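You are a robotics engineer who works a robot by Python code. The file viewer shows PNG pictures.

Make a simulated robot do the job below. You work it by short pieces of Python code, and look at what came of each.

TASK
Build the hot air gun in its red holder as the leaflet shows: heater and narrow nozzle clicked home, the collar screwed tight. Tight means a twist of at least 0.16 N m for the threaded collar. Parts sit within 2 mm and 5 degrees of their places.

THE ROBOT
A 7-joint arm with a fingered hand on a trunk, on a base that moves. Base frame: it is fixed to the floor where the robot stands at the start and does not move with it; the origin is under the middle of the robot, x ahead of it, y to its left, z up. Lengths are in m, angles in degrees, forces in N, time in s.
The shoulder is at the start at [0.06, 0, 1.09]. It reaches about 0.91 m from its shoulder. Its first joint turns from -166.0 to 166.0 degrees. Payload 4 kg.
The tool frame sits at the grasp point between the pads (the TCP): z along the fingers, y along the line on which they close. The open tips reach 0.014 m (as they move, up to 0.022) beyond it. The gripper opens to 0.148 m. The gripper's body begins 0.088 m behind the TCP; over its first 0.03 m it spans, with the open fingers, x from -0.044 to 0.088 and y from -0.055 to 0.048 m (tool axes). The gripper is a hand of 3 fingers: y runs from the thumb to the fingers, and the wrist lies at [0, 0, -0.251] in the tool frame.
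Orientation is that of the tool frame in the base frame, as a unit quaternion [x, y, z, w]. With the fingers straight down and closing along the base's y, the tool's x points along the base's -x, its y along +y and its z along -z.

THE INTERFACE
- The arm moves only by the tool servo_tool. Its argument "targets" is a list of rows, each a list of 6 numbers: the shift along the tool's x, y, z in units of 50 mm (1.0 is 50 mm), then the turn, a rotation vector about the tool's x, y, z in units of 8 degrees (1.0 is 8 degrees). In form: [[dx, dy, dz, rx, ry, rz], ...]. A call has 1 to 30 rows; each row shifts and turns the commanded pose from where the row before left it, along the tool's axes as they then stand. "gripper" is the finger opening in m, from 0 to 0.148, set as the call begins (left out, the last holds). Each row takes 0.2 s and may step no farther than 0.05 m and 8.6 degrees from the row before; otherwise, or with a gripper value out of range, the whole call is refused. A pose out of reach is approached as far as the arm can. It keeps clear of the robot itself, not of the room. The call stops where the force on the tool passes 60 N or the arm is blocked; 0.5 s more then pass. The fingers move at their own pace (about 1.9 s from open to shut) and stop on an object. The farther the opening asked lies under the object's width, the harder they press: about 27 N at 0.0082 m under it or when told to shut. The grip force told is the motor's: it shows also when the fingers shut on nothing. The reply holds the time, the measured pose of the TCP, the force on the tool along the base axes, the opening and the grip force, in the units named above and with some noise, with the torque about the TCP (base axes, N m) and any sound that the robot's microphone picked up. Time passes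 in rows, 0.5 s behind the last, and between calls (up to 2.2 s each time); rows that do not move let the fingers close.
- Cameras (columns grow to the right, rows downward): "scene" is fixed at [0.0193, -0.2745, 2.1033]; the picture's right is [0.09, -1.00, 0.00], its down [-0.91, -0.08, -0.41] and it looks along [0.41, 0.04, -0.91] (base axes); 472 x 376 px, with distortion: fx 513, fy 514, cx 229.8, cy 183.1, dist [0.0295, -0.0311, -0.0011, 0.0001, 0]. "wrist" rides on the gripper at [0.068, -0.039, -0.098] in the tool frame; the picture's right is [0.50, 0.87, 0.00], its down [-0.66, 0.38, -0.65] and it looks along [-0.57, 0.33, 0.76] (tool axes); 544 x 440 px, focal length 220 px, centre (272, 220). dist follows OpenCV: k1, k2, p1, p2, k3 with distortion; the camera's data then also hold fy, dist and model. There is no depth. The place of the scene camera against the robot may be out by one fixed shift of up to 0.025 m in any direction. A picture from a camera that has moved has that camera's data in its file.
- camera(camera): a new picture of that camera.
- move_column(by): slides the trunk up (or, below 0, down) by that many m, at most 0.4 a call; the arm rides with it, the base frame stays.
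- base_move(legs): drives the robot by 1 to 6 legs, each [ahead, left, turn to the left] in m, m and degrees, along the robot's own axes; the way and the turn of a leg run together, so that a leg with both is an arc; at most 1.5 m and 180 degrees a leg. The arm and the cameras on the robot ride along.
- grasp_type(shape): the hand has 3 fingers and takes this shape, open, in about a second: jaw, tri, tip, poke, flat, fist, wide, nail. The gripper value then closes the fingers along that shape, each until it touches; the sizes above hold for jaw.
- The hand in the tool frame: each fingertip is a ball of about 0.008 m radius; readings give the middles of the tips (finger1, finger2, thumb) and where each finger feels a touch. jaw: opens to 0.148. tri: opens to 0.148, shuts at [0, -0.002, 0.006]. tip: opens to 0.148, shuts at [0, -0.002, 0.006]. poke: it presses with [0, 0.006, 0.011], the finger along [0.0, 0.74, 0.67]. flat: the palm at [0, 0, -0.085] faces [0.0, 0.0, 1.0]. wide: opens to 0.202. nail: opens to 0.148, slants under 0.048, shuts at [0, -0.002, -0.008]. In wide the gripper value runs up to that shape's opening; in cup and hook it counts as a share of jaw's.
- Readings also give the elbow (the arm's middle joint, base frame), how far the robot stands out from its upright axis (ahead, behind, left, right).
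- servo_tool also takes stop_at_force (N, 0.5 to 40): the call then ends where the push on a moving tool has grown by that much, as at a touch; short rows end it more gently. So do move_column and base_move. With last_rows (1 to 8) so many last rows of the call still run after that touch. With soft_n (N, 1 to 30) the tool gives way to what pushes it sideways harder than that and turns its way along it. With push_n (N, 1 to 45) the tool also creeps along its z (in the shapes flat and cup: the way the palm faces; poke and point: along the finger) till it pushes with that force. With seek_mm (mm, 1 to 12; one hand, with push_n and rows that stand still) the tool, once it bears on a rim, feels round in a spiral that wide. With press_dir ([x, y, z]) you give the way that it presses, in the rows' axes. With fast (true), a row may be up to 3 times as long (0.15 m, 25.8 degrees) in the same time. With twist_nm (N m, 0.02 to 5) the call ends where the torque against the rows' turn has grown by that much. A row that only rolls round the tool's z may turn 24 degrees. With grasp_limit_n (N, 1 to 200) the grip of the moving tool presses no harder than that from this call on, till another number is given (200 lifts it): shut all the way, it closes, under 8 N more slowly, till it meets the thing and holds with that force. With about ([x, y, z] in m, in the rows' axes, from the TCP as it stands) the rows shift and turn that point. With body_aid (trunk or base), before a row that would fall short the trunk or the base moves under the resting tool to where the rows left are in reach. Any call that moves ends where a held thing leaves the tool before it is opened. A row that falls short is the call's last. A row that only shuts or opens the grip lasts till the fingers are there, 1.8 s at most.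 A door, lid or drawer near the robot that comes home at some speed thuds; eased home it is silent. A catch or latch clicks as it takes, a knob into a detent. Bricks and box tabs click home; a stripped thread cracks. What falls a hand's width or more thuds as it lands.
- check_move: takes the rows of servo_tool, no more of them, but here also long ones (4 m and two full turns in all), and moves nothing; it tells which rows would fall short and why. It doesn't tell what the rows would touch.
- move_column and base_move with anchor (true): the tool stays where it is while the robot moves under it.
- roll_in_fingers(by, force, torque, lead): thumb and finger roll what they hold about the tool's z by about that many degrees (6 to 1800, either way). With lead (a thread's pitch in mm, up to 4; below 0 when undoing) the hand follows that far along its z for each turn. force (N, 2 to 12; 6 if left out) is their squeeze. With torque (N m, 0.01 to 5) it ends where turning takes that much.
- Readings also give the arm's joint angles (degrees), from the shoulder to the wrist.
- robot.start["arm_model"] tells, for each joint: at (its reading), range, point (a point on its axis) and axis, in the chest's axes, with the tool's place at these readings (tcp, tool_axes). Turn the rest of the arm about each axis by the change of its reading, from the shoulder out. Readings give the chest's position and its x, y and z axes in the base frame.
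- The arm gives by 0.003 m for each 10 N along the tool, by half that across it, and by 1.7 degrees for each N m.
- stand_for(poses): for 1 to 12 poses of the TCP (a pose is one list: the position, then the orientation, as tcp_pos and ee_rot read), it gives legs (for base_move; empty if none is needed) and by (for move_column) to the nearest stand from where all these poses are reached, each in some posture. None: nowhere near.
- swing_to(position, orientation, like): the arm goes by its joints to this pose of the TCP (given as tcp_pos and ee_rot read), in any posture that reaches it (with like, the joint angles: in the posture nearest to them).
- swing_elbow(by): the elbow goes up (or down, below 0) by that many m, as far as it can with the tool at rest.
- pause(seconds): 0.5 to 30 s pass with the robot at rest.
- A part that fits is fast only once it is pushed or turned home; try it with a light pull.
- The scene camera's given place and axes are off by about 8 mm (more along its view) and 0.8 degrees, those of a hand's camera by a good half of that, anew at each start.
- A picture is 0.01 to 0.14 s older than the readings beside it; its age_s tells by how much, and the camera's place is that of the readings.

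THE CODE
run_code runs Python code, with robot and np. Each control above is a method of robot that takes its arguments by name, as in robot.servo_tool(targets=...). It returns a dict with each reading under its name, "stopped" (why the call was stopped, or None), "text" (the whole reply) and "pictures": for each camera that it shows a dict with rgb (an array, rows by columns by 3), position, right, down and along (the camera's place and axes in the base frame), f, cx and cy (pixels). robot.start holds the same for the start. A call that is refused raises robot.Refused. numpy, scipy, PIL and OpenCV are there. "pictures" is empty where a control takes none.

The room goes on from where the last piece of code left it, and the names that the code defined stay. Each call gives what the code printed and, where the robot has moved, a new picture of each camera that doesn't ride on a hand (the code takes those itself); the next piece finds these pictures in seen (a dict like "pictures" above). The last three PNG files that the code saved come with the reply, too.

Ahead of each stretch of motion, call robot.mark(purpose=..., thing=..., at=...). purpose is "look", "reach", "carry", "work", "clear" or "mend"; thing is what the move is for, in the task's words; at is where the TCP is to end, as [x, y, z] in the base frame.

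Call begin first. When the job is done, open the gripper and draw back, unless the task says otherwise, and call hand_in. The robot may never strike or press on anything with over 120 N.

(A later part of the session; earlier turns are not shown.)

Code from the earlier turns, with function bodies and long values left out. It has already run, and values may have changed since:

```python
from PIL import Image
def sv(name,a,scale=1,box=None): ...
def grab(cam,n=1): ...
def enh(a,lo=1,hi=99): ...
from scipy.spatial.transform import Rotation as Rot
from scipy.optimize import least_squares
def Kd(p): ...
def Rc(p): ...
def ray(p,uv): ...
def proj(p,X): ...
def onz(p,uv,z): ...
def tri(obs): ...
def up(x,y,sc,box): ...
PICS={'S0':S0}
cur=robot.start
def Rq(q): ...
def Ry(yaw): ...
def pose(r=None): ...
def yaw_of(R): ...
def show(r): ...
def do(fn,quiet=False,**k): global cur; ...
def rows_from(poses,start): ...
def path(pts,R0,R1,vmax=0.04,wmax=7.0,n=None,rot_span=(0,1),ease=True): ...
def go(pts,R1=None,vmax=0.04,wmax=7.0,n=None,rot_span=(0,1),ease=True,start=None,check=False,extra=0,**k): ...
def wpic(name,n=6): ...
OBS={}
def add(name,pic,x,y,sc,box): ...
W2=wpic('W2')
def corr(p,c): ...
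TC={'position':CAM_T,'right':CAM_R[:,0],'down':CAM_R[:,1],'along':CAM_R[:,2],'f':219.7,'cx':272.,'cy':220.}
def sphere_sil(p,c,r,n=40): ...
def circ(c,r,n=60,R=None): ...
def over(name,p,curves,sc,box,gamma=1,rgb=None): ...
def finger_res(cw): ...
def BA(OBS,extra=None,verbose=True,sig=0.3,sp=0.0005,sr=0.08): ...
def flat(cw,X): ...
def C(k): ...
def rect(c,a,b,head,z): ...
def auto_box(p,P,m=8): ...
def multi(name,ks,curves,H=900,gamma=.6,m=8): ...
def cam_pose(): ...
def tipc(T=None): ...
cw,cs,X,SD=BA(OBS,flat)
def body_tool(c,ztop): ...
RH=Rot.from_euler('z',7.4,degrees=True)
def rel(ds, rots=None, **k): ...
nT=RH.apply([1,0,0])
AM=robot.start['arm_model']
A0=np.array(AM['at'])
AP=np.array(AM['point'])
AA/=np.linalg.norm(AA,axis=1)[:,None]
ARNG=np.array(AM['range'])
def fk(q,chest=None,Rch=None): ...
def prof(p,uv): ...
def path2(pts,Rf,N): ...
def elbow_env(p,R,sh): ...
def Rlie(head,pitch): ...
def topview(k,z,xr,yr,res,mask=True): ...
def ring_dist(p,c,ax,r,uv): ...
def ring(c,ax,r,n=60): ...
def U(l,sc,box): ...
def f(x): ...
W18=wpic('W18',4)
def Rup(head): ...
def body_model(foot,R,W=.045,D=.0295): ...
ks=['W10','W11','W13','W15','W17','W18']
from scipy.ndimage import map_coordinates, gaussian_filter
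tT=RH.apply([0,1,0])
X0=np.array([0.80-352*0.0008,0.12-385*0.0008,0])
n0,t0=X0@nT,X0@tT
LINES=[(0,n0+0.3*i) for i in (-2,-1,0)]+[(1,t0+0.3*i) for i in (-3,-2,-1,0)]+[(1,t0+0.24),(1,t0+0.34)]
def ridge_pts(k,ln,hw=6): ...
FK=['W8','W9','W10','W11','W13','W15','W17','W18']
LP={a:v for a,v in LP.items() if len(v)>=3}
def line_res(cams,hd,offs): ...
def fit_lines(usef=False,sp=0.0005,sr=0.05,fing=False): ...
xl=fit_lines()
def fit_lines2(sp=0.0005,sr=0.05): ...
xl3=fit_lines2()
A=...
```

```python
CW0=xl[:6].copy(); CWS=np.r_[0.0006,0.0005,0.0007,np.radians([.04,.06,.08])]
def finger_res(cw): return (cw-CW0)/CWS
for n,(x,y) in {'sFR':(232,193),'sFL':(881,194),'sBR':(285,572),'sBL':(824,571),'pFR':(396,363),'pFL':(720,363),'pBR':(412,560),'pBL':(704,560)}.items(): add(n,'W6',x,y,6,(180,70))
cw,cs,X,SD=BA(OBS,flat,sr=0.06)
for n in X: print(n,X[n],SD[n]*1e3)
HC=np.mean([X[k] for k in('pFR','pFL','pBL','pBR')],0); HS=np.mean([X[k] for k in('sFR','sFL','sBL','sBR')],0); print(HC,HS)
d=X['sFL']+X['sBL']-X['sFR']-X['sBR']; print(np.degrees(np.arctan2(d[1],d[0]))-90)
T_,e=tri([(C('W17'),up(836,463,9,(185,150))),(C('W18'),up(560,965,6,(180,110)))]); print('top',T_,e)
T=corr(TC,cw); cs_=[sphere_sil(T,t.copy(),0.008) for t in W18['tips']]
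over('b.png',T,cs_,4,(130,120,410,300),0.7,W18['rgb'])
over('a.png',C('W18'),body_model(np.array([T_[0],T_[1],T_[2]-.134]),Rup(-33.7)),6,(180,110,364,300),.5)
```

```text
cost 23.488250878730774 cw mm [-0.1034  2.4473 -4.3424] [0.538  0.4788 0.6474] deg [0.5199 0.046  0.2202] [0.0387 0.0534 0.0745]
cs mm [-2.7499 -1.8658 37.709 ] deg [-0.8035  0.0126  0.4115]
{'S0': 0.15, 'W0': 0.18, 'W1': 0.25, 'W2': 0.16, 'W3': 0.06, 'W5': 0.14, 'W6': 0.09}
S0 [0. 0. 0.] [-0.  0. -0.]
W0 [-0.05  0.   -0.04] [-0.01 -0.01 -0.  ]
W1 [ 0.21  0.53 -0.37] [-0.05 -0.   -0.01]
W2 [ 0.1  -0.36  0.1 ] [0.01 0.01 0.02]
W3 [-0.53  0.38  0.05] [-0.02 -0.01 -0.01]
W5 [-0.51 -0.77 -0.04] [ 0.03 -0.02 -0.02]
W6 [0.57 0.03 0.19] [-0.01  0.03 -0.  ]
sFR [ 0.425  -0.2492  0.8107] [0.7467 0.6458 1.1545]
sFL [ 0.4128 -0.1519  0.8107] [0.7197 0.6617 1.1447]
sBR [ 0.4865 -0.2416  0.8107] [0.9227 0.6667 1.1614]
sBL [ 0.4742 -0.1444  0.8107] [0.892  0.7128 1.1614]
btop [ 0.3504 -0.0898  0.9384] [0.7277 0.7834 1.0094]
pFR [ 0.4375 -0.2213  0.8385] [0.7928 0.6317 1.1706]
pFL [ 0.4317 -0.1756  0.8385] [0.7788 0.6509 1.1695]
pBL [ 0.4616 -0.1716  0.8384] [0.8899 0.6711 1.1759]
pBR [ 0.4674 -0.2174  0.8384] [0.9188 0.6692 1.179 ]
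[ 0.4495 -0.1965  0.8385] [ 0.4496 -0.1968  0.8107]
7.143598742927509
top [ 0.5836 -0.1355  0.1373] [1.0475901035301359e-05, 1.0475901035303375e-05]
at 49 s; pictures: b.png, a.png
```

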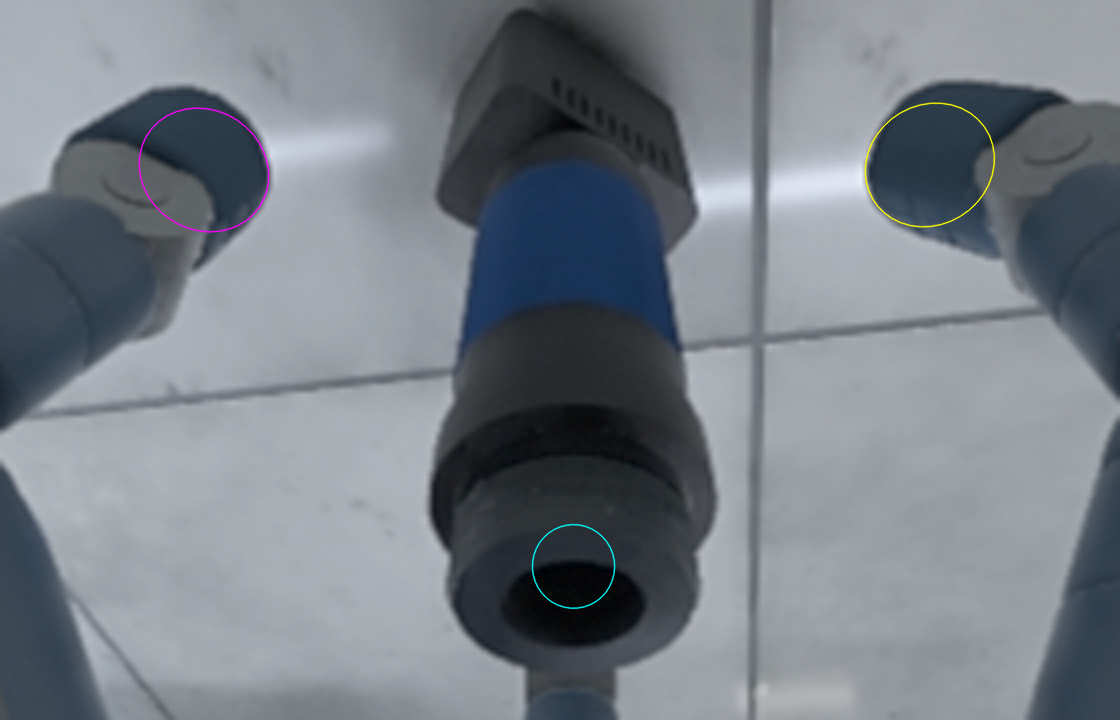

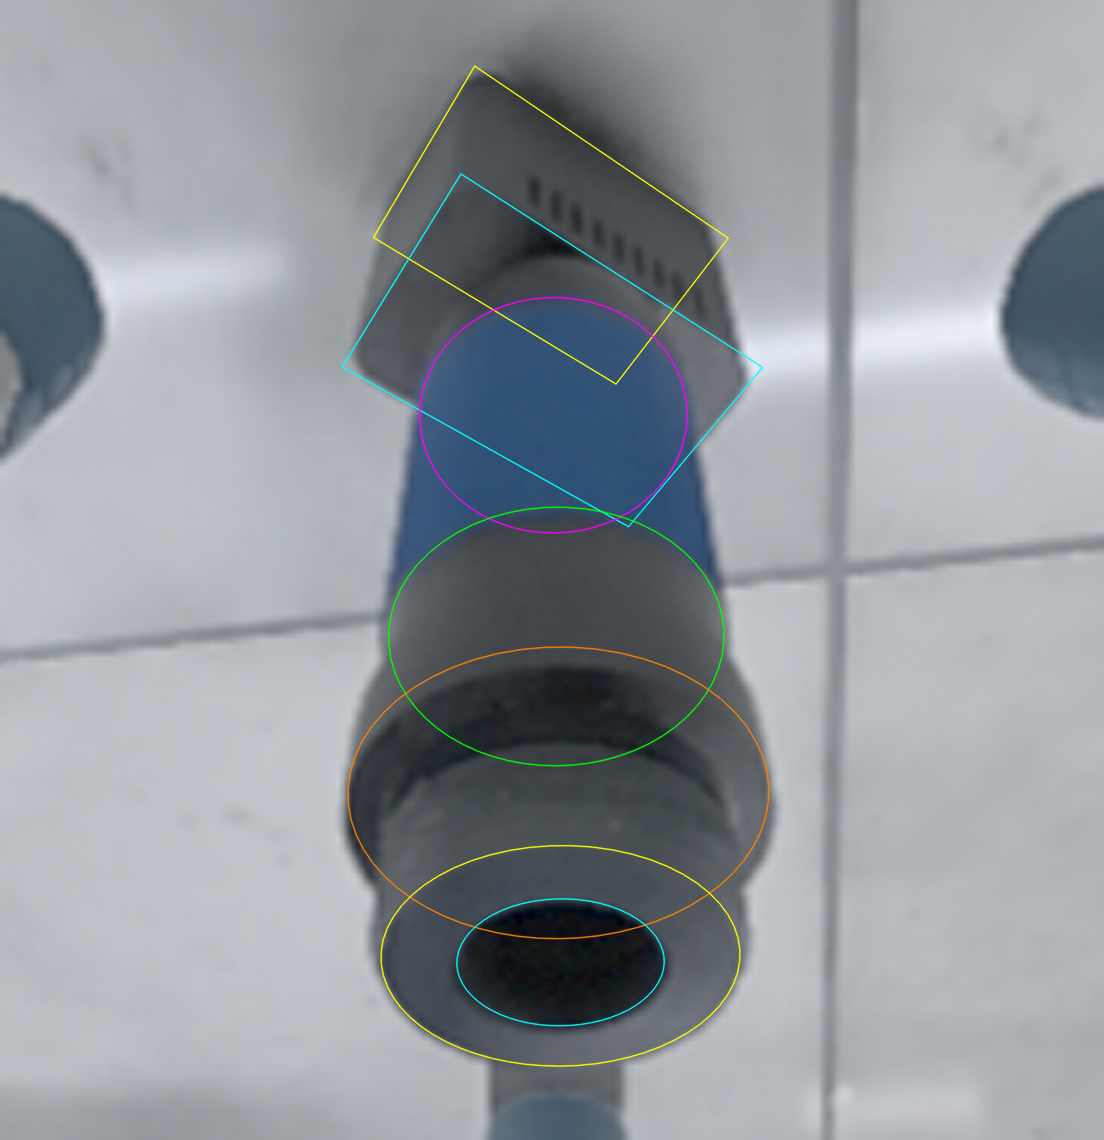

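```python
def body_model(foot,R,W=.044,D=.0285):
    cv=[rect((0,0),D,W,0,0),rect((0,0),D,W,0,.042),circ([0,0,.057],.016),circ([0,0,.100],.016),circ([0,0,.122],.0175),circ([0,0,.136],.0135),circ([0,0,.136],.0078)]
    return [R.apply(c)+foot for c in cv]
robot.mark(purpose='mend',thing='grip the hot air gun body from above',at=[0.584,-0.135,0.093])
def close(F,maxn=3):
    do('servo_tool',targets=[[0]*6]*2,gripper=0.0,grasp_limit_n=F,quiet=True)
    for i in range(maxn):
        if cur['finger_force']>0.8*F: break
        do('pause',seconds=0.7,quiet=True)
    show(cur); print(tipc())
close(10)
W19=wpic('W19',4)
over('a.png',C('W19'),body_model(np.array([T_[0],T_[1],0.001]),Rup(-33.7)),6,(180,110,364,300),.5)
```

```text
stopped: None
clock: 52.2 | tcp_pos: [0.5846, -0.1333, 0.091] | ee_rot: [0.966, -0.259, 0.0, 0.002] | wrist_force: [-0.1, -0.3, -0.4] | mean force: [0.12, -0.06, 0.13] | moment: [0.02, 0.03, 0.05] | opening: 0.0301 | finger_force: 9.9 | fingertips: [[0.02, 0.0122, 0.0053], [-0.0198, 0.0111, 0.006], [0.0003, -0.0213, 0.0044]] | touch: [[0.0153, 0.0099, 0.0046], [-0.0161, 0.0094, 0.0044], [0.0004, -0.0148, 0.0049]] | joint angles: [-15.6, 96.1, -56.9, 68.1, 82.7, 57.0, 67.9] | joints allow a turn about the tool's z of: [100.0, -240.0] | robot x, y, heading: [0.0016, 0.0004, -0.1]
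rotvec vs down [ -0.       0.3105 149.9819]
(array([0.0004, 0.0012]), np.float64(0.02249017098912456))
at 52 s; pictures: scene, a.png
```

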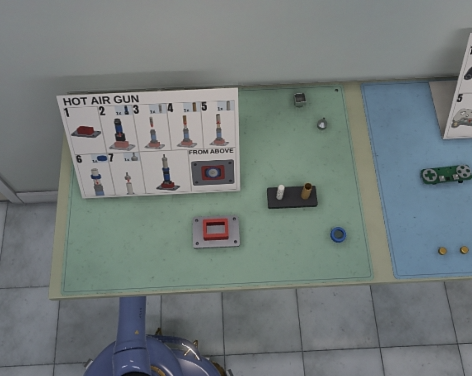

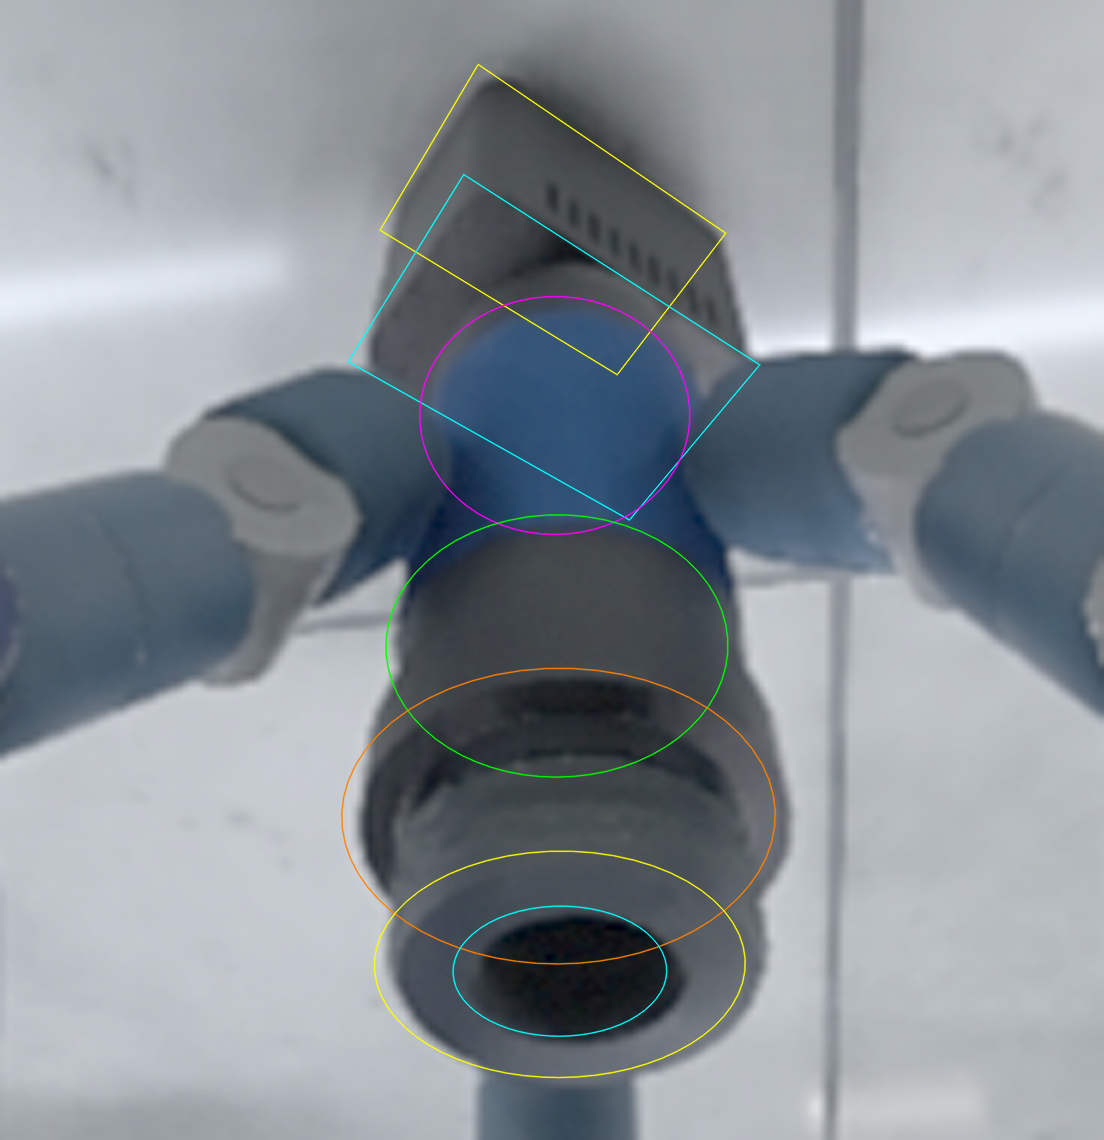

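```python
def jac(q,chest,Rch=None):
    R=Rot.identity(); t=np.zeros(3); P=[];Ax=[]
    for i in range(7):
        P.append(R.apply(AP[i])+t); Ax.append(R.apply(AA[i]))
        Ri=Rot.from_rotvec(AA[i]*np.radians(q[i]-A0[i])); t=t+R.apply(AP[i]-Ri.apply(AP[i])); R=R*Ri
    tcp=R.apply(AM['tcp'])+t; Rt=R*Rot.from_matrix(np.array(AM['tool_axes']).T); P=np.array(P);Ax=np.array(Ax)
    if Rch is not None: P=Rch.apply(P);Ax=Rch.apply(Ax);tcp=Rch.apply(tcp);Rt=Rch*Rt
    return np.vstack([np.cross(Ax,tcp-P).T,Ax.T]),tcp+chest,Rt,P+chest
def sim(q,ps,chest,Rch=None,k0=0.0,qref=None):
    q=np.array(q,float); out=[]
    for p,R in ps:
        for it in range(4):
            J,t,Rt,P=jac(q,chest,Rch); e=np.r_[p-t,(R*Rt.inv()).as_rotvec()]; Jp=J.T@np.linalg.inv(J@J.T+1e-6*np.eye(6))
            dq=Jp@e*(0.5 if it<1 else 1)
            if k0 and it<2: dq=dq+(np.eye(7)-Jp@J)@(k0*np.radians(qref-q))
            q=q+np.degrees(dq)
        out.append((q.copy(),jac(q,chest,Rch)[3]))
    return out
ch=np.array([0,0,0.5715])
q0=[76.6,35.8,-2.1,117.3,2.3,26.9,-170.1]
pp=path2([[.1408,-.3964,.3012],[0.18,-0.46,0.18],[0.39,-0.41,0.125],[0.51,-0.24,0.115],[0.545,-0.117,0.11]],lambda t,s:Ry(-209*t),27)
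for k0,qr in ((0,None),(0.02,A0),(0.05,A0),(0.02,ARNG.mean(1))):
    o=sim(q0,pp,ch,k0=k0,qref=qr); print(k0,np.round(o[-1][0],1),o[-1][1][3])
p0,R0=cam_pose()
def tabclear(E): return np.hypot(np.maximum(0.268-E@nT,0),np.maximum(np.maximum(0.765-E[...,2],E[...,2]-0.808),0))
ps=path2([p0,p0+[-0.003,-0.012,0.05],[0.52,-0.30,0.17],[0.36,-0.47,0.18],[0.14,-0.54,0.21]],lambda t,s:Ry(150+165*np.clip((t-.08)/.92,0,1)),28)
for k0,qr in ((0,None),(0.02,A0)):
    for (q,P),(p,R) in list(zip(sim(cur['joint angles'],ps,ch,k0=k0,qref=qr),ps))[::3]: print(p,np.round(q),P[3],round(float(tabclear(P[3])),3),round(elbow_env(p,R,ch+[.06,0,0])[2],3))
```

```text
0 [-12.4  81.1 -38.2  83.4  68.3  41.1  62.4] [0.3941 0.0504 0.5954]
0.02 [-12.1  80.9 -37.7  83.4  67.7  40.8  62.6] [0.3942 0.0489 0.5966]
0.05 [-11.5  80.4 -36.7  83.4  66.5  40.   63.1] [0.3945 0.0458 0.5989]
0.02 [ -3.6  75.8 -24.6  83.3  49.4  32.1  71.5] [0.3949 0.0057 0.622 ]
[ 0.5831 -0.1365  0.104 ] [-16.  95. -57.  70.  83.  58.  67.] [0.3895 0.0626 0.5244] 0.241 0.156
[ 0.5794 -0.1502  0.1441] [-16.  90. -58.  75.  81.  60.  53.] [0.3921 0.0639 0.5529] 0.212 0.121
[ 0.5601 -0.2079  0.1604] [-10.  88. -59.  76.  80.  60.  27.] [0.3974 0.0285 0.5647] 0.2 0.108
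[ 0.5213 -0.2977  0.1698] [  1.  87. -59.  75.  78.  61.  -1.] [ 0.3968 -0.036   0.5686] 0.196 0.106
[ 0.4669 -0.3765  0.1744] [ 11.  87. -59.  73.  77.  62. -29.] [ 0.3844 -0.0974  0.5707] 0.194 0.107
[ 0.3956 -0.4468  0.1776] [ 22.  87. -59.  72.  76.  62. -58.] [ 0.36   -0.1572  0.5726] 0.192 0.113
[ 0.3207 -0.4897  0.1838] [ 31.  85. -58.  74.  75.  61. -87.] [ 0.3337 -0.1993  0.581 ] 0.184 0.117
[ 0.2462 -0.5188  0.1936] [  39.   83.  -58.   76.   74.   61. -115.] [ 0.3036 -0.2344  0.5919] 0.173 0.126
[ 0.1821 -0.5345  0.2033] [  45.   81.  -57.   77.   72.   61. -141.] [ 0.2743 -0.2603  0.6031] 0.165 0.138
[ 0.14 -0.54  0.21] [  50.   79.  -56.   79.   71.   60. -165.] [ 0.2527 -0.2754  0.613 ] 0.161 0.145
[ 0.5831 -0.1365  0.104 ] [-15.  94. -55.  70.  81.  56.  67.] [0.3908 0.0593 0.5297] 0.235 0.156
[ 0.5794 -0.1502  0.1441] [-13.  86. -52.  75.  74.  55.  54.] [0.395  0.0502 0.5729] 0.192 0.121
[ 0.5601 -0.2079  0.1604] [ -5.  82. -48.  76.  68.  53.  30.] [0.3978 0.0046 0.5966] 0.168 0.108
[ 0.5213 -0.2977  0.1698] [  7.  79. -45.  75.  62.  51.   3.] [ 0.3899 -0.0672  0.609 ] 0.156 0.106
[ 0.4669 -0.3765  0.1744] [ 19.  78. -41.  73.  57.  50. -23.] [ 0.3679 -0.1335  0.6176] 0.147 0.107
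[ 0.3956 -0.4468  0.1776] [ 32.  76. -37.  72.  52.  49. -50.] [ 0.3316 -0.1952  0.6247] 0.14 0.113
[ 0.3207 -0.4897  0.1838] [ 42.  73. -33.  74.  47.  46. -77.] [ 0.2907 -0.2385  0.6393] 0.126 0.117
[ 0.2462 -0.5188  0.1936] [  53.   70.  -29.   76.   41.   45. -102.] [ 0.2448 -0.2712  0.6555] 0.125 0.126
[ 0.1821 -0.5345  0.2033] [  62.   67.  -25.   77.   35.   43. -125.] [ 0.2005 -0.292   0.6702] 0.143 0.138
[ 0.14 -0.54  0.21] [  68.   65.  -21.   79.   30.   42. -146.] [ 0.1661 -0.3023  0.6814] 0.165 0.145
at 52 s; pictures: none, as the robot has not moved
```

```python
robot.mark(purpose='mend',thing='carry the hot air gun body from the floor to the red holder',at=[0.4495,-0.1965,0.90])
ps=path2([p0,p0+[-0.003,-0.012,0.05],[0.52,-0.30,0.17],[0.36,-0.46,0.19],[0.06,-0.53,0.25]],lambda t,s:Ry(150+140*np.clip((t-.08)/.92,0,1)),28)
o=sim(cur['joint angles'],ps,ch); print(o[-1][0],o[-1][1][3],min(tabclear(P[3]) for q,P in o))
rows=rows_from(ps,(p0,R0)); print(np.abs(rows).max(0),robot.check_move(targets=rows)['text'])
do('servo_tool',targets=rows); print(cur['elbow'],tipc())
W20=wpic('W20',3); sv('a.png',np.clip((W20['rgb']/255.)**0.6*255,0,255).astype(np.uint8),2)
```

```text
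[  54.1958   75.7451  -60.609    85.3893   71.4317   62.9816 -151.3257] [ 0.2277 -0.2868  0.6372] 0.1473223319185796
[0.7257 0.6876 0.3449 0.0135 0.0007 0.6793] every row is in reach
fingertips at the last pose, as now bent (base frame): [[0.064, -0.505, 0.246], [0.077, -0.542, 0.245], [0.039, -0.535, 0.246]]
stopped: None
clock: 58.4 | tcp_pos: [0.0581, -0.5273, 0.25] | ee_rot: [0.577, 0.817, 0.002, 0.0] | wrist_force: [0.7, -0.4, -1.1] | moment: [-0.01, 0.04, -0.04] | opening: 0.03 | finger_force: 9.9 | fingertips: [[0.02, 0.0122, 0.0053], [-0.0199, 0.0114, 0.0049], [0.0002, -0.0214, 0.0064]] | touch: [[0.0148, 0.0088, 0.005], [-0.0158, 0.0081, 0.0051], [0.0006, -0.0152, 0.0054]] | joint angles: [53.5, 76.8, -62.3, 86.1, 73.3, 64.3, -152.0] | joints allow a turn about the tool's z of: [320.0, -20.0] | robot x, y, heading: [0.0016, 0.0004, -0.1]
rotvec vs down [  0.2442   0.     -70.4626]
[0.2311, -0.2847, 0.6338] (array([0.0003, 0.0012]), np.float64(0.022597131520263623))
at 58 s; pictures: scene, a.png
```

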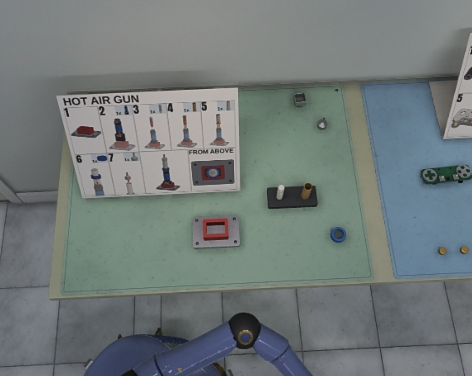

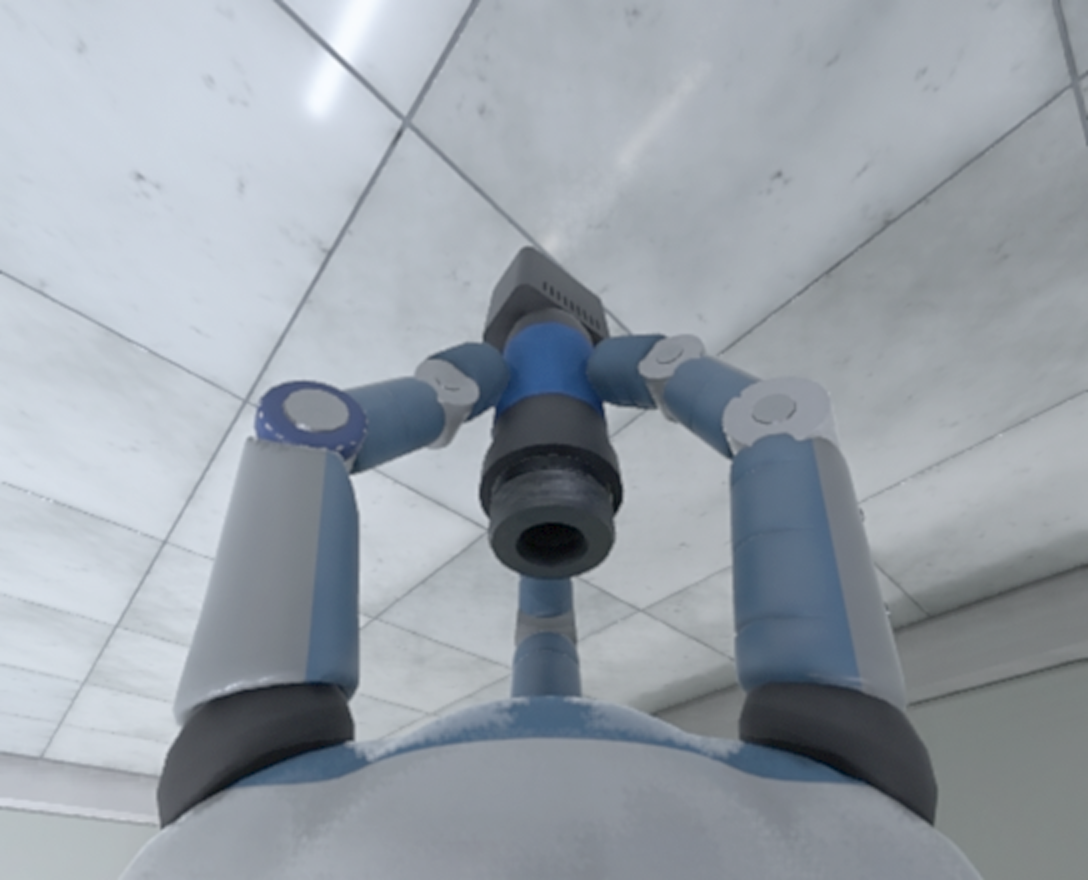

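```python
p=C('S0')
for z in (0.80,0.86):
    print(z,[tuple(np.round(onz(p,up(x,y,3,(0,0)),z)[:2],3)) for x,y in ((45,1120),(100,1020),(160,960),(230,925),(300,915),(370,928),(430,962),(470,1015),(490,1070))])
for k,(uv,z) in {'tableFL':((49,297),.806),'tableFR':((471,279),.806),'table back':((360,81),.806),'nozzle':((322,125),.815),'wide':((299.7,101),.82),'collar':((338.3,234),.815),'heater top':((281,187.2),.88),'sleeve top':((307.6,185.7),.88),'leafBL':((82,198),.806),'leafBR':((240,190),.806),'leafTR':((237.5,87.5),1.06),'leafTL':((56.5,95.5),1.06)}.items():
    P=onz(p,uv,z); print(k,P,round(P@nT,3),round(P@tT,3))
for k in ('W2','W1'):
    for xy in (((1080,200),(1085,100),(1095,290),(1150,395),(1250,450)) if k=='W2' else ((950,200),(975,30),(985,320))):
        o,v=ray(C(k),up(*xy,2.5,(0,0))); print(k,[np.round(o+v*(z-o[2])/v[2],3)[:2] for z in (0.80,0.86,0.90)])
```

```text
0.8 [(np.float64(0.072), np.float64(0.236)), (np.float64(0.149), np.float64(0.212)), (np.float64(0.198), np.float64(0.175)), (np.float64(0.23), np.float64(0.124)), (np.float64(0.242), np.float64(0.069)), (np.float64(0.236), np.float64(0.011)), (np.float64(0.213), np.float64(-0.042)), (np.float64(0.175), np.float64(-0.08)), (np.float64(0.135), np.float64(-0.101))]
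0.86 [(np.float64(0.07), np.float64(0.212)), (np.float64(0.143), np.float64(0.189)), (np.float64(0.19), np.float64(0.154)), (np.float64(0.22), np.float64(0.105)), (np.float64(0.232), np.float64(0.053)), (np.float64(0.227), np.float64(-0.003)), (np.float64(0.205), np.float64(-0.053)), (np.float64(0.169), np.float64(-0.089)), (np.float64(0.131), np.float64(-0.109))]
tableFL [0.2496 0.1941 0.806 ] 0.273 0.16
tableFR [ 0.3772 -0.8371  0.806 ] 0.266 -0.879
table back [ 0.9428 -0.5765  0.806 ] 0.861 -0.693
nozzle [ 0.7809 -0.4658  0.815 ] 0.714 -0.563
wide [ 0.8516 -0.401   0.82  ] 0.793 -0.507
collar [ 0.4643 -0.5102  0.815 ] 0.395 -0.566
heater top [ 0.5543 -0.3546  0.88  ] 0.504 -0.423
sleeve top [ 0.5637 -0.4213  0.88  ] 0.505 -0.49
leafBL [0.5133 0.1651 0.806 ] 0.53 0.098
leafBR [ 0.5697 -0.251   0.806 ] 0.533 -0.322
leafTR [ 0.7206 -0.2302  1.06  ] 0.685 -0.321
leafTL [0.6649 0.1858 1.06  ] 0.683 0.099
W2 [array([0.2  , 0.013]), array([ 0.22, -0.02]), array([ 0.234, -0.041])]
W2 [array([ 0.185, -0.022]), array([ 0.209, -0.047]), array([ 0.224, -0.064])]
W2 [array([0.208, 0.057]), array([0.227, 0.016]), array([ 0.24 , -0.012])]
W2 [array([0.207, 0.137]), array([0.226, 0.079]), array([0.239, 0.04 ])]
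W2 [array([0.175, 0.217]), array([0.201, 0.143]), array([0.218, 0.093])]
W1 [array([ 0.185, -0.038]), array([ 0.191, -0.064]), array([ 0.194, -0.081])]
W1 [array([ 0.129, -0.082]), array([ 0.144, -0.1  ]), array([ 0.154, -0.113])]
W1 [array([0.22 , 0.032]), array([ 0.22 , -0.006]), array([ 0.22 , -0.031])]
at 58 s; pictures: none, as the robot has not moved
```

```python
do('swing_elbow',by=0.11); E=np.array(cur['elbow']); print(E,E@nT)
assert E@nT<0.15
do('move_column',by=0.4,quiet=True); print(cur['stopped'])
do('move_column',by=0.12,quiet=True); print(cur['stopped'])
do('base_move',legs=[[0.026,-0.47,7.1]]); print(cur['elbow'],cur['chest position'],cur['chest axes'],tipc())
W21=wpic('W21',3); sv('a.png',np.clip((W21['rgb']/255.)**0.6*255,0,255).astype(np.uint8),2)
```

```text
stopped: None
clock: 59.8 | tcp_pos: [0.0583, -0.5272, 0.25] | ee_rot: [0.578, 0.816, 0.001, 0.0] | wrist_force: [-0.5, -0.1, -2.0] | moment: [-0.01, 0.02, 0.01] | opening: 0.03 | finger_force: 10.2 | fingertips: [[0.02, 0.0122, 0.0053], [-0.0199, 0.0114, 0.0049], [0.0008, -0.0213, 0.0052]] | touch: [[0.015, 0.0102, 0.0055], [-0.0156, 0.0083, 0.0051], [0.0015, -0.0151, 0.005]] | joint angles: [78.8, 57.1, -17.0, 86.2, 22.3, 40.3, -125.0] | robot x, y, heading: [0.0016, 0.0004, -0.1]
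rotvec vs down [  0.1222   0.     -70.6224]
[ 0.1073 -0.2965  0.7263] 0.06821842133845823
None
None
stopped: None
clock: 70.9 | tcp_pos: [0.1674, -0.9962, 0.7692] | ee_rot: [0.533, 0.846, 0.003, -0.001] | wrist_force: [-0.5, -0.1, -1.2] | moment: [-0.02, 0.01, -0.01] | opening: 0.0301 | finger_force: 10.1 | fingertips: [[0.0198, 0.0116, 0.005], [-0.0201, 0.0113, 0.0054], [0.0001, -0.0212, 0.0065]] | touch: [[0.0153, 0.009, 0.0047], [-0.0148, 0.0079, 0.0053], [0.0002, -0.0172, 0.0053]] | joint angles: [79.5, 56.7, -16.0, 86.1, 21.0, 40.3, -124.2] | robot x, y, heading: [0.0567, -0.4806, 6.1]
rotvec vs down [  0.3626   0.1209 -64.4236]
[0.189, -0.7626, 1.2467] [0.0506, -0.4811, 1.0899] [[0.994, 0.1091, 0.0], [-0.1091, 0.994, 0.0005], [0.0001, -0.0005, 1.0]] (array([-0.0001,  0.0012]), np.float64(0.02242062917349705))
at 71 s; pictures: scene, a.png
```

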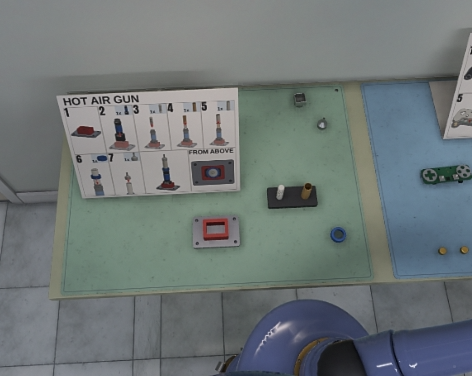

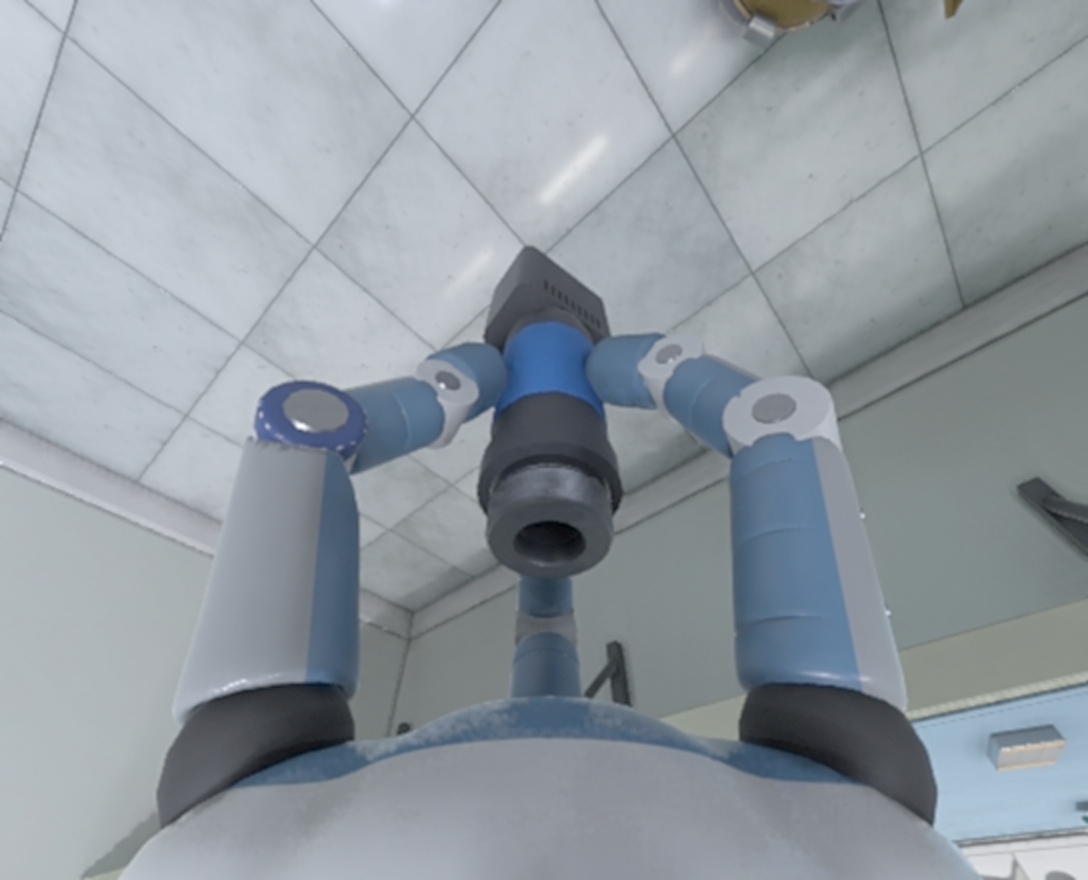

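```python
p0,R0=cam_pose(); print(p0)
def chest(): return np.array(cur['chest position']),Rot.from_matrix(np.array(cur['chest axes']).T)
ps=path2([p0,[0.185,-0.97,0.93],[0.26,-0.88,0.985],[0.385,-0.66,0.985],[0.425,-0.40,0.975],[0.4495,-0.1965,0.948]],lambda t,s:Ry(-64.4+(10.8+64.4)*np.clip((s-.2)/.8,0,1)),30)
o=sim(cur['joint angles'],ps,*chest()); print(o[-1][0],o[-1][1][3],np.min([q for q,P in o],0),np.max([q for q,P in o],0))
rows=rows_from(ps,(p0,R0)); print(np.linalg.norm(np.array(rows)[:,:3],axis=1).max(),robot.check_move(targets=rows)['text'])
```

```text
[ 0.1651 -0.9975  0.7671]
[-13.2958  25.8329  24.6226 106.921  -13.712   50.1596 -49.9339] [ 0.2717 -0.4013  1.3786] [ -13.2958    0.867   -22.1809   87.221   -13.712    41.1938 -123.9964] [ 79.0992  54.5826  24.6226 132.1009  20.6222  55.8294 -49.9339]
0.9226117352060192 every row is in reach
fingertips at the last pose, as now bent (base frame): [[0.43, -0.188, 0.944], [0.469, -0.181, 0.944], [0.455, -0.216, 0.943]]
at 71 s; pictures: scene
```

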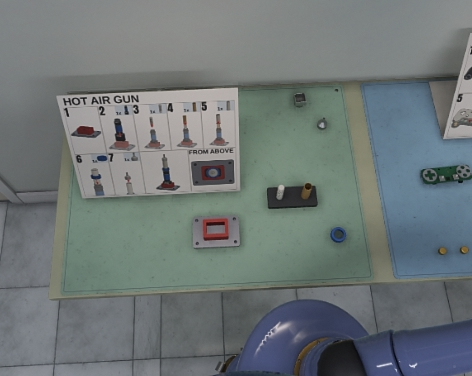

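```python
robot.mark(purpose='carry',thing='hot air gun body into the red holder',at=[0.4495,-0.1965,0.901])
do('servo_tool',targets=rows); print(tipc())
W22=wpic('W22',6); pt,Rt=cam_pose(); print(pt,yaw_of(Rt))
def holder_model():
    return [rect(HC,.0302,.046,7.14,HC[2]),rect(HS,.0618,.098,7.14,HS[2])]
foot=pt+Rt.apply([0,0.001,0.0905])
over('a.png',C('W22'),holder_model()+body_model(foot,Rup(7.1)),6,(170,60,374,300),.5)
sv('b.png',W22['rgb'],2.5)
```

```text
stopped: None
clock: 77.2 | tcp_pos: [0.4528, -0.1952, 0.9494] | ee_rot: [-0.094, 0.996, -0.002, -0.001] | wrist_force: [-0.3, 0.9, -1.9] | moment: [0.0, 0.0, 0.02] | opening: 0.03 | finger_force: 10.1 | fingertips: [[0.0198, 0.0116, 0.005], [-0.0201, 0.0113, 0.0054], [0.0001, -0.0212, 0.0065]] | touch: [[0.0146, 0.008, 0.0049], [-0.0164, 0.008, 0.0049], [0.0018, -0.0152, 0.0052]] | joint angles: [-12.6, 26.2, 25.3, 106.2, -14.3, 51.0, -49.7] | joints allow a turn about the tool's z of: [280.0, -160.0] | robot x, y, heading: [0.0566, -0.4804, 6.1]
rotvec vs down [-0.2294  0.1147 10.7829]
(array([-0.0001,  0.0012]), np.float64(0.02242062917349705))
[ 0.4523 -0.1958  0.9478] [-0.3037  0.2708 10.7267]
at 77 s; pictures: scene, a.png, b.png
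```

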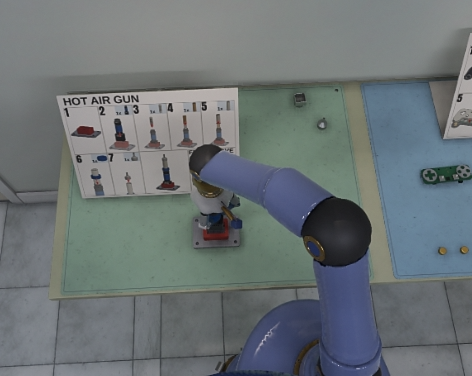

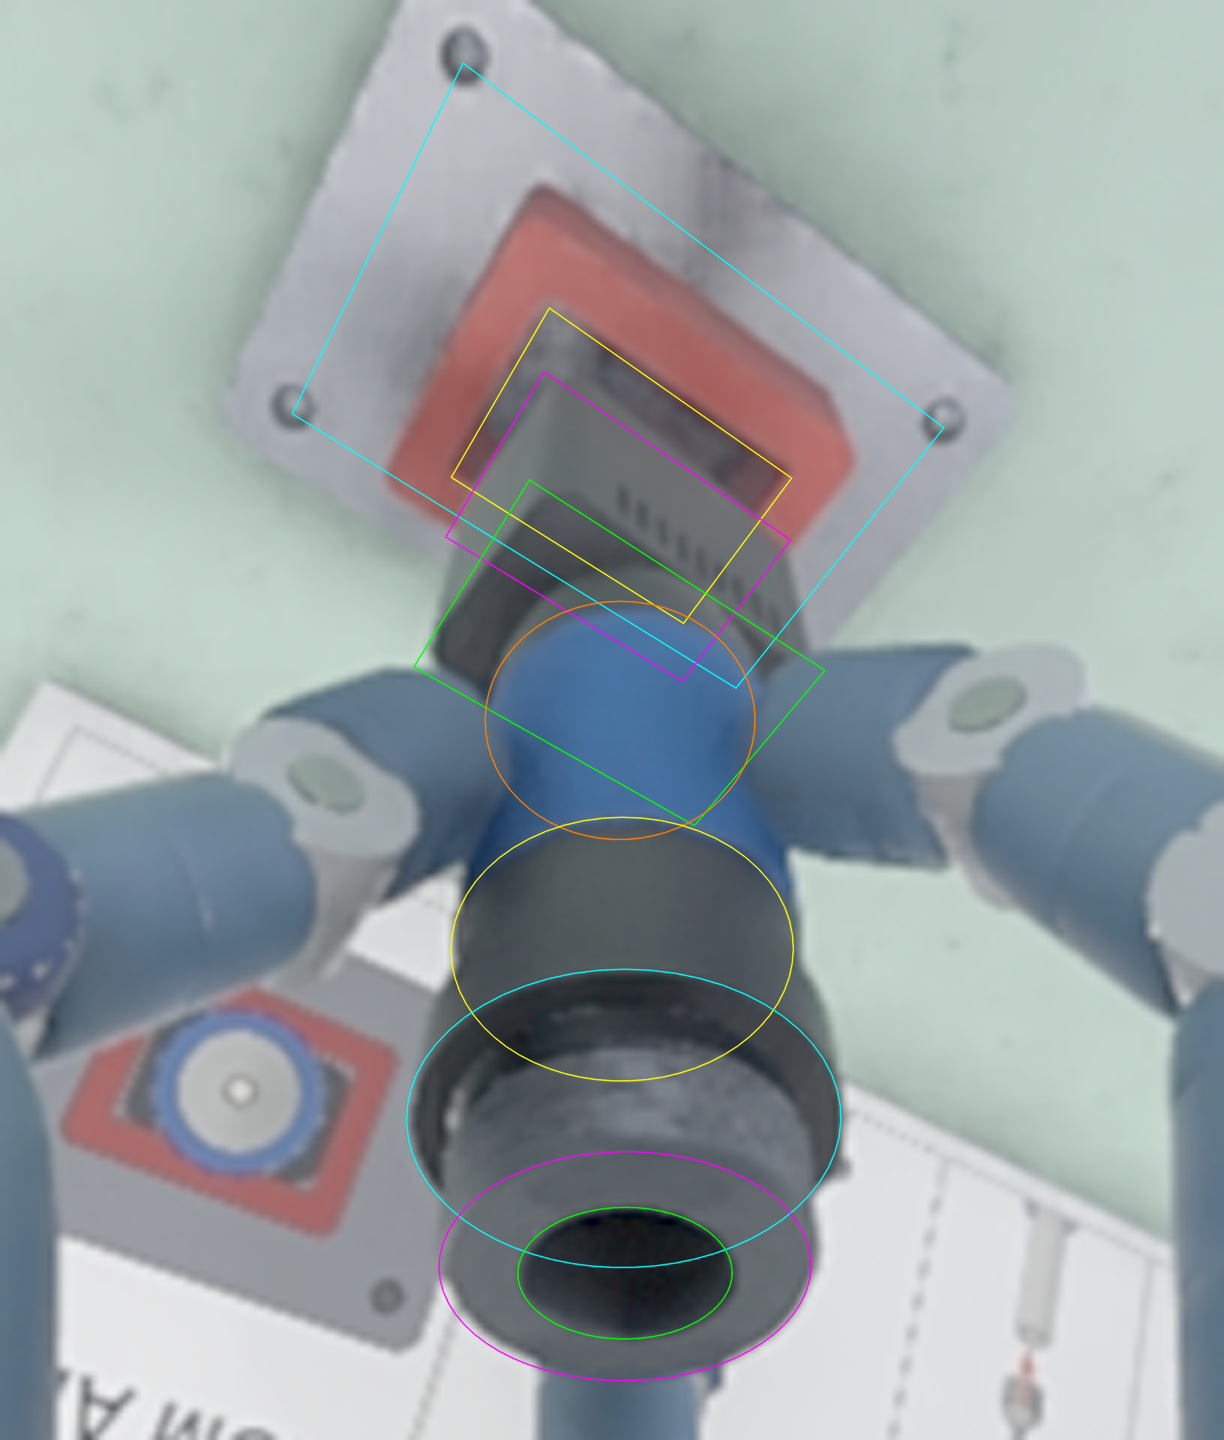

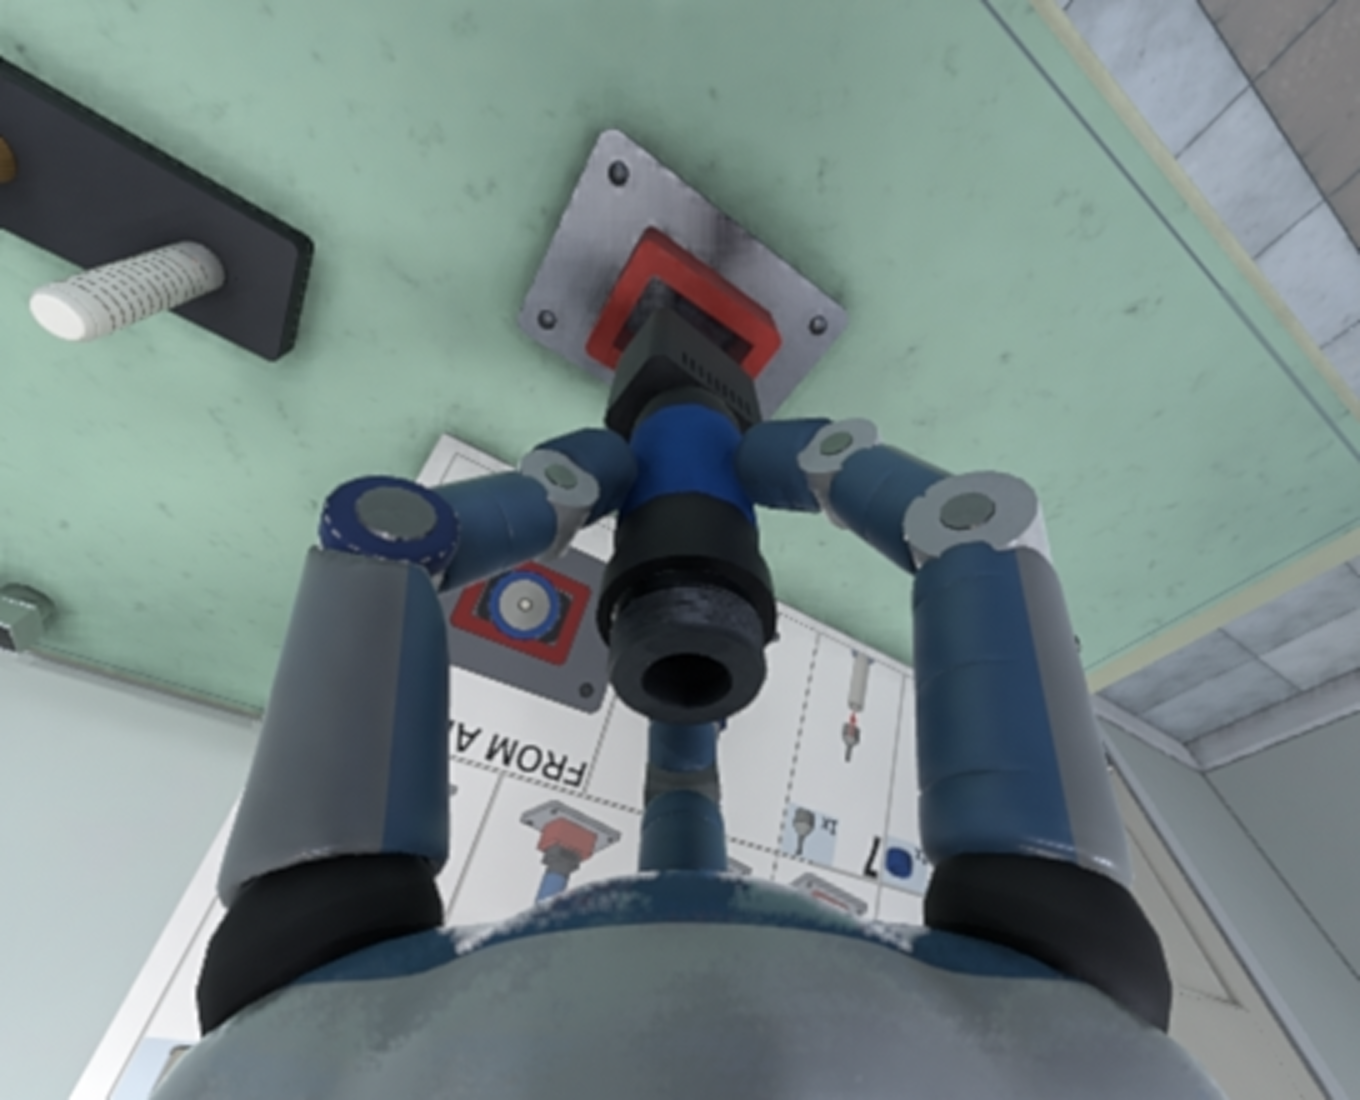

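```python
def gam(a,g): return np.clip((a/255.)**g*255,0,255).astype(np.uint8)
def stretch(a,lo,hi): return np.clip((a.astype(float)-lo)/(hi-lo)*255,0,255).astype(np.uint8)
W22=wpic('W22',14)
sv('a.png',stretch(W22['rgb'],10,110),14,(230,100,320,185))
sv('b.png',gam(W22['rgb'],.8),8,(200,55,345,150))
```

```text
at 77 s; pictures: a.png, b.png
```

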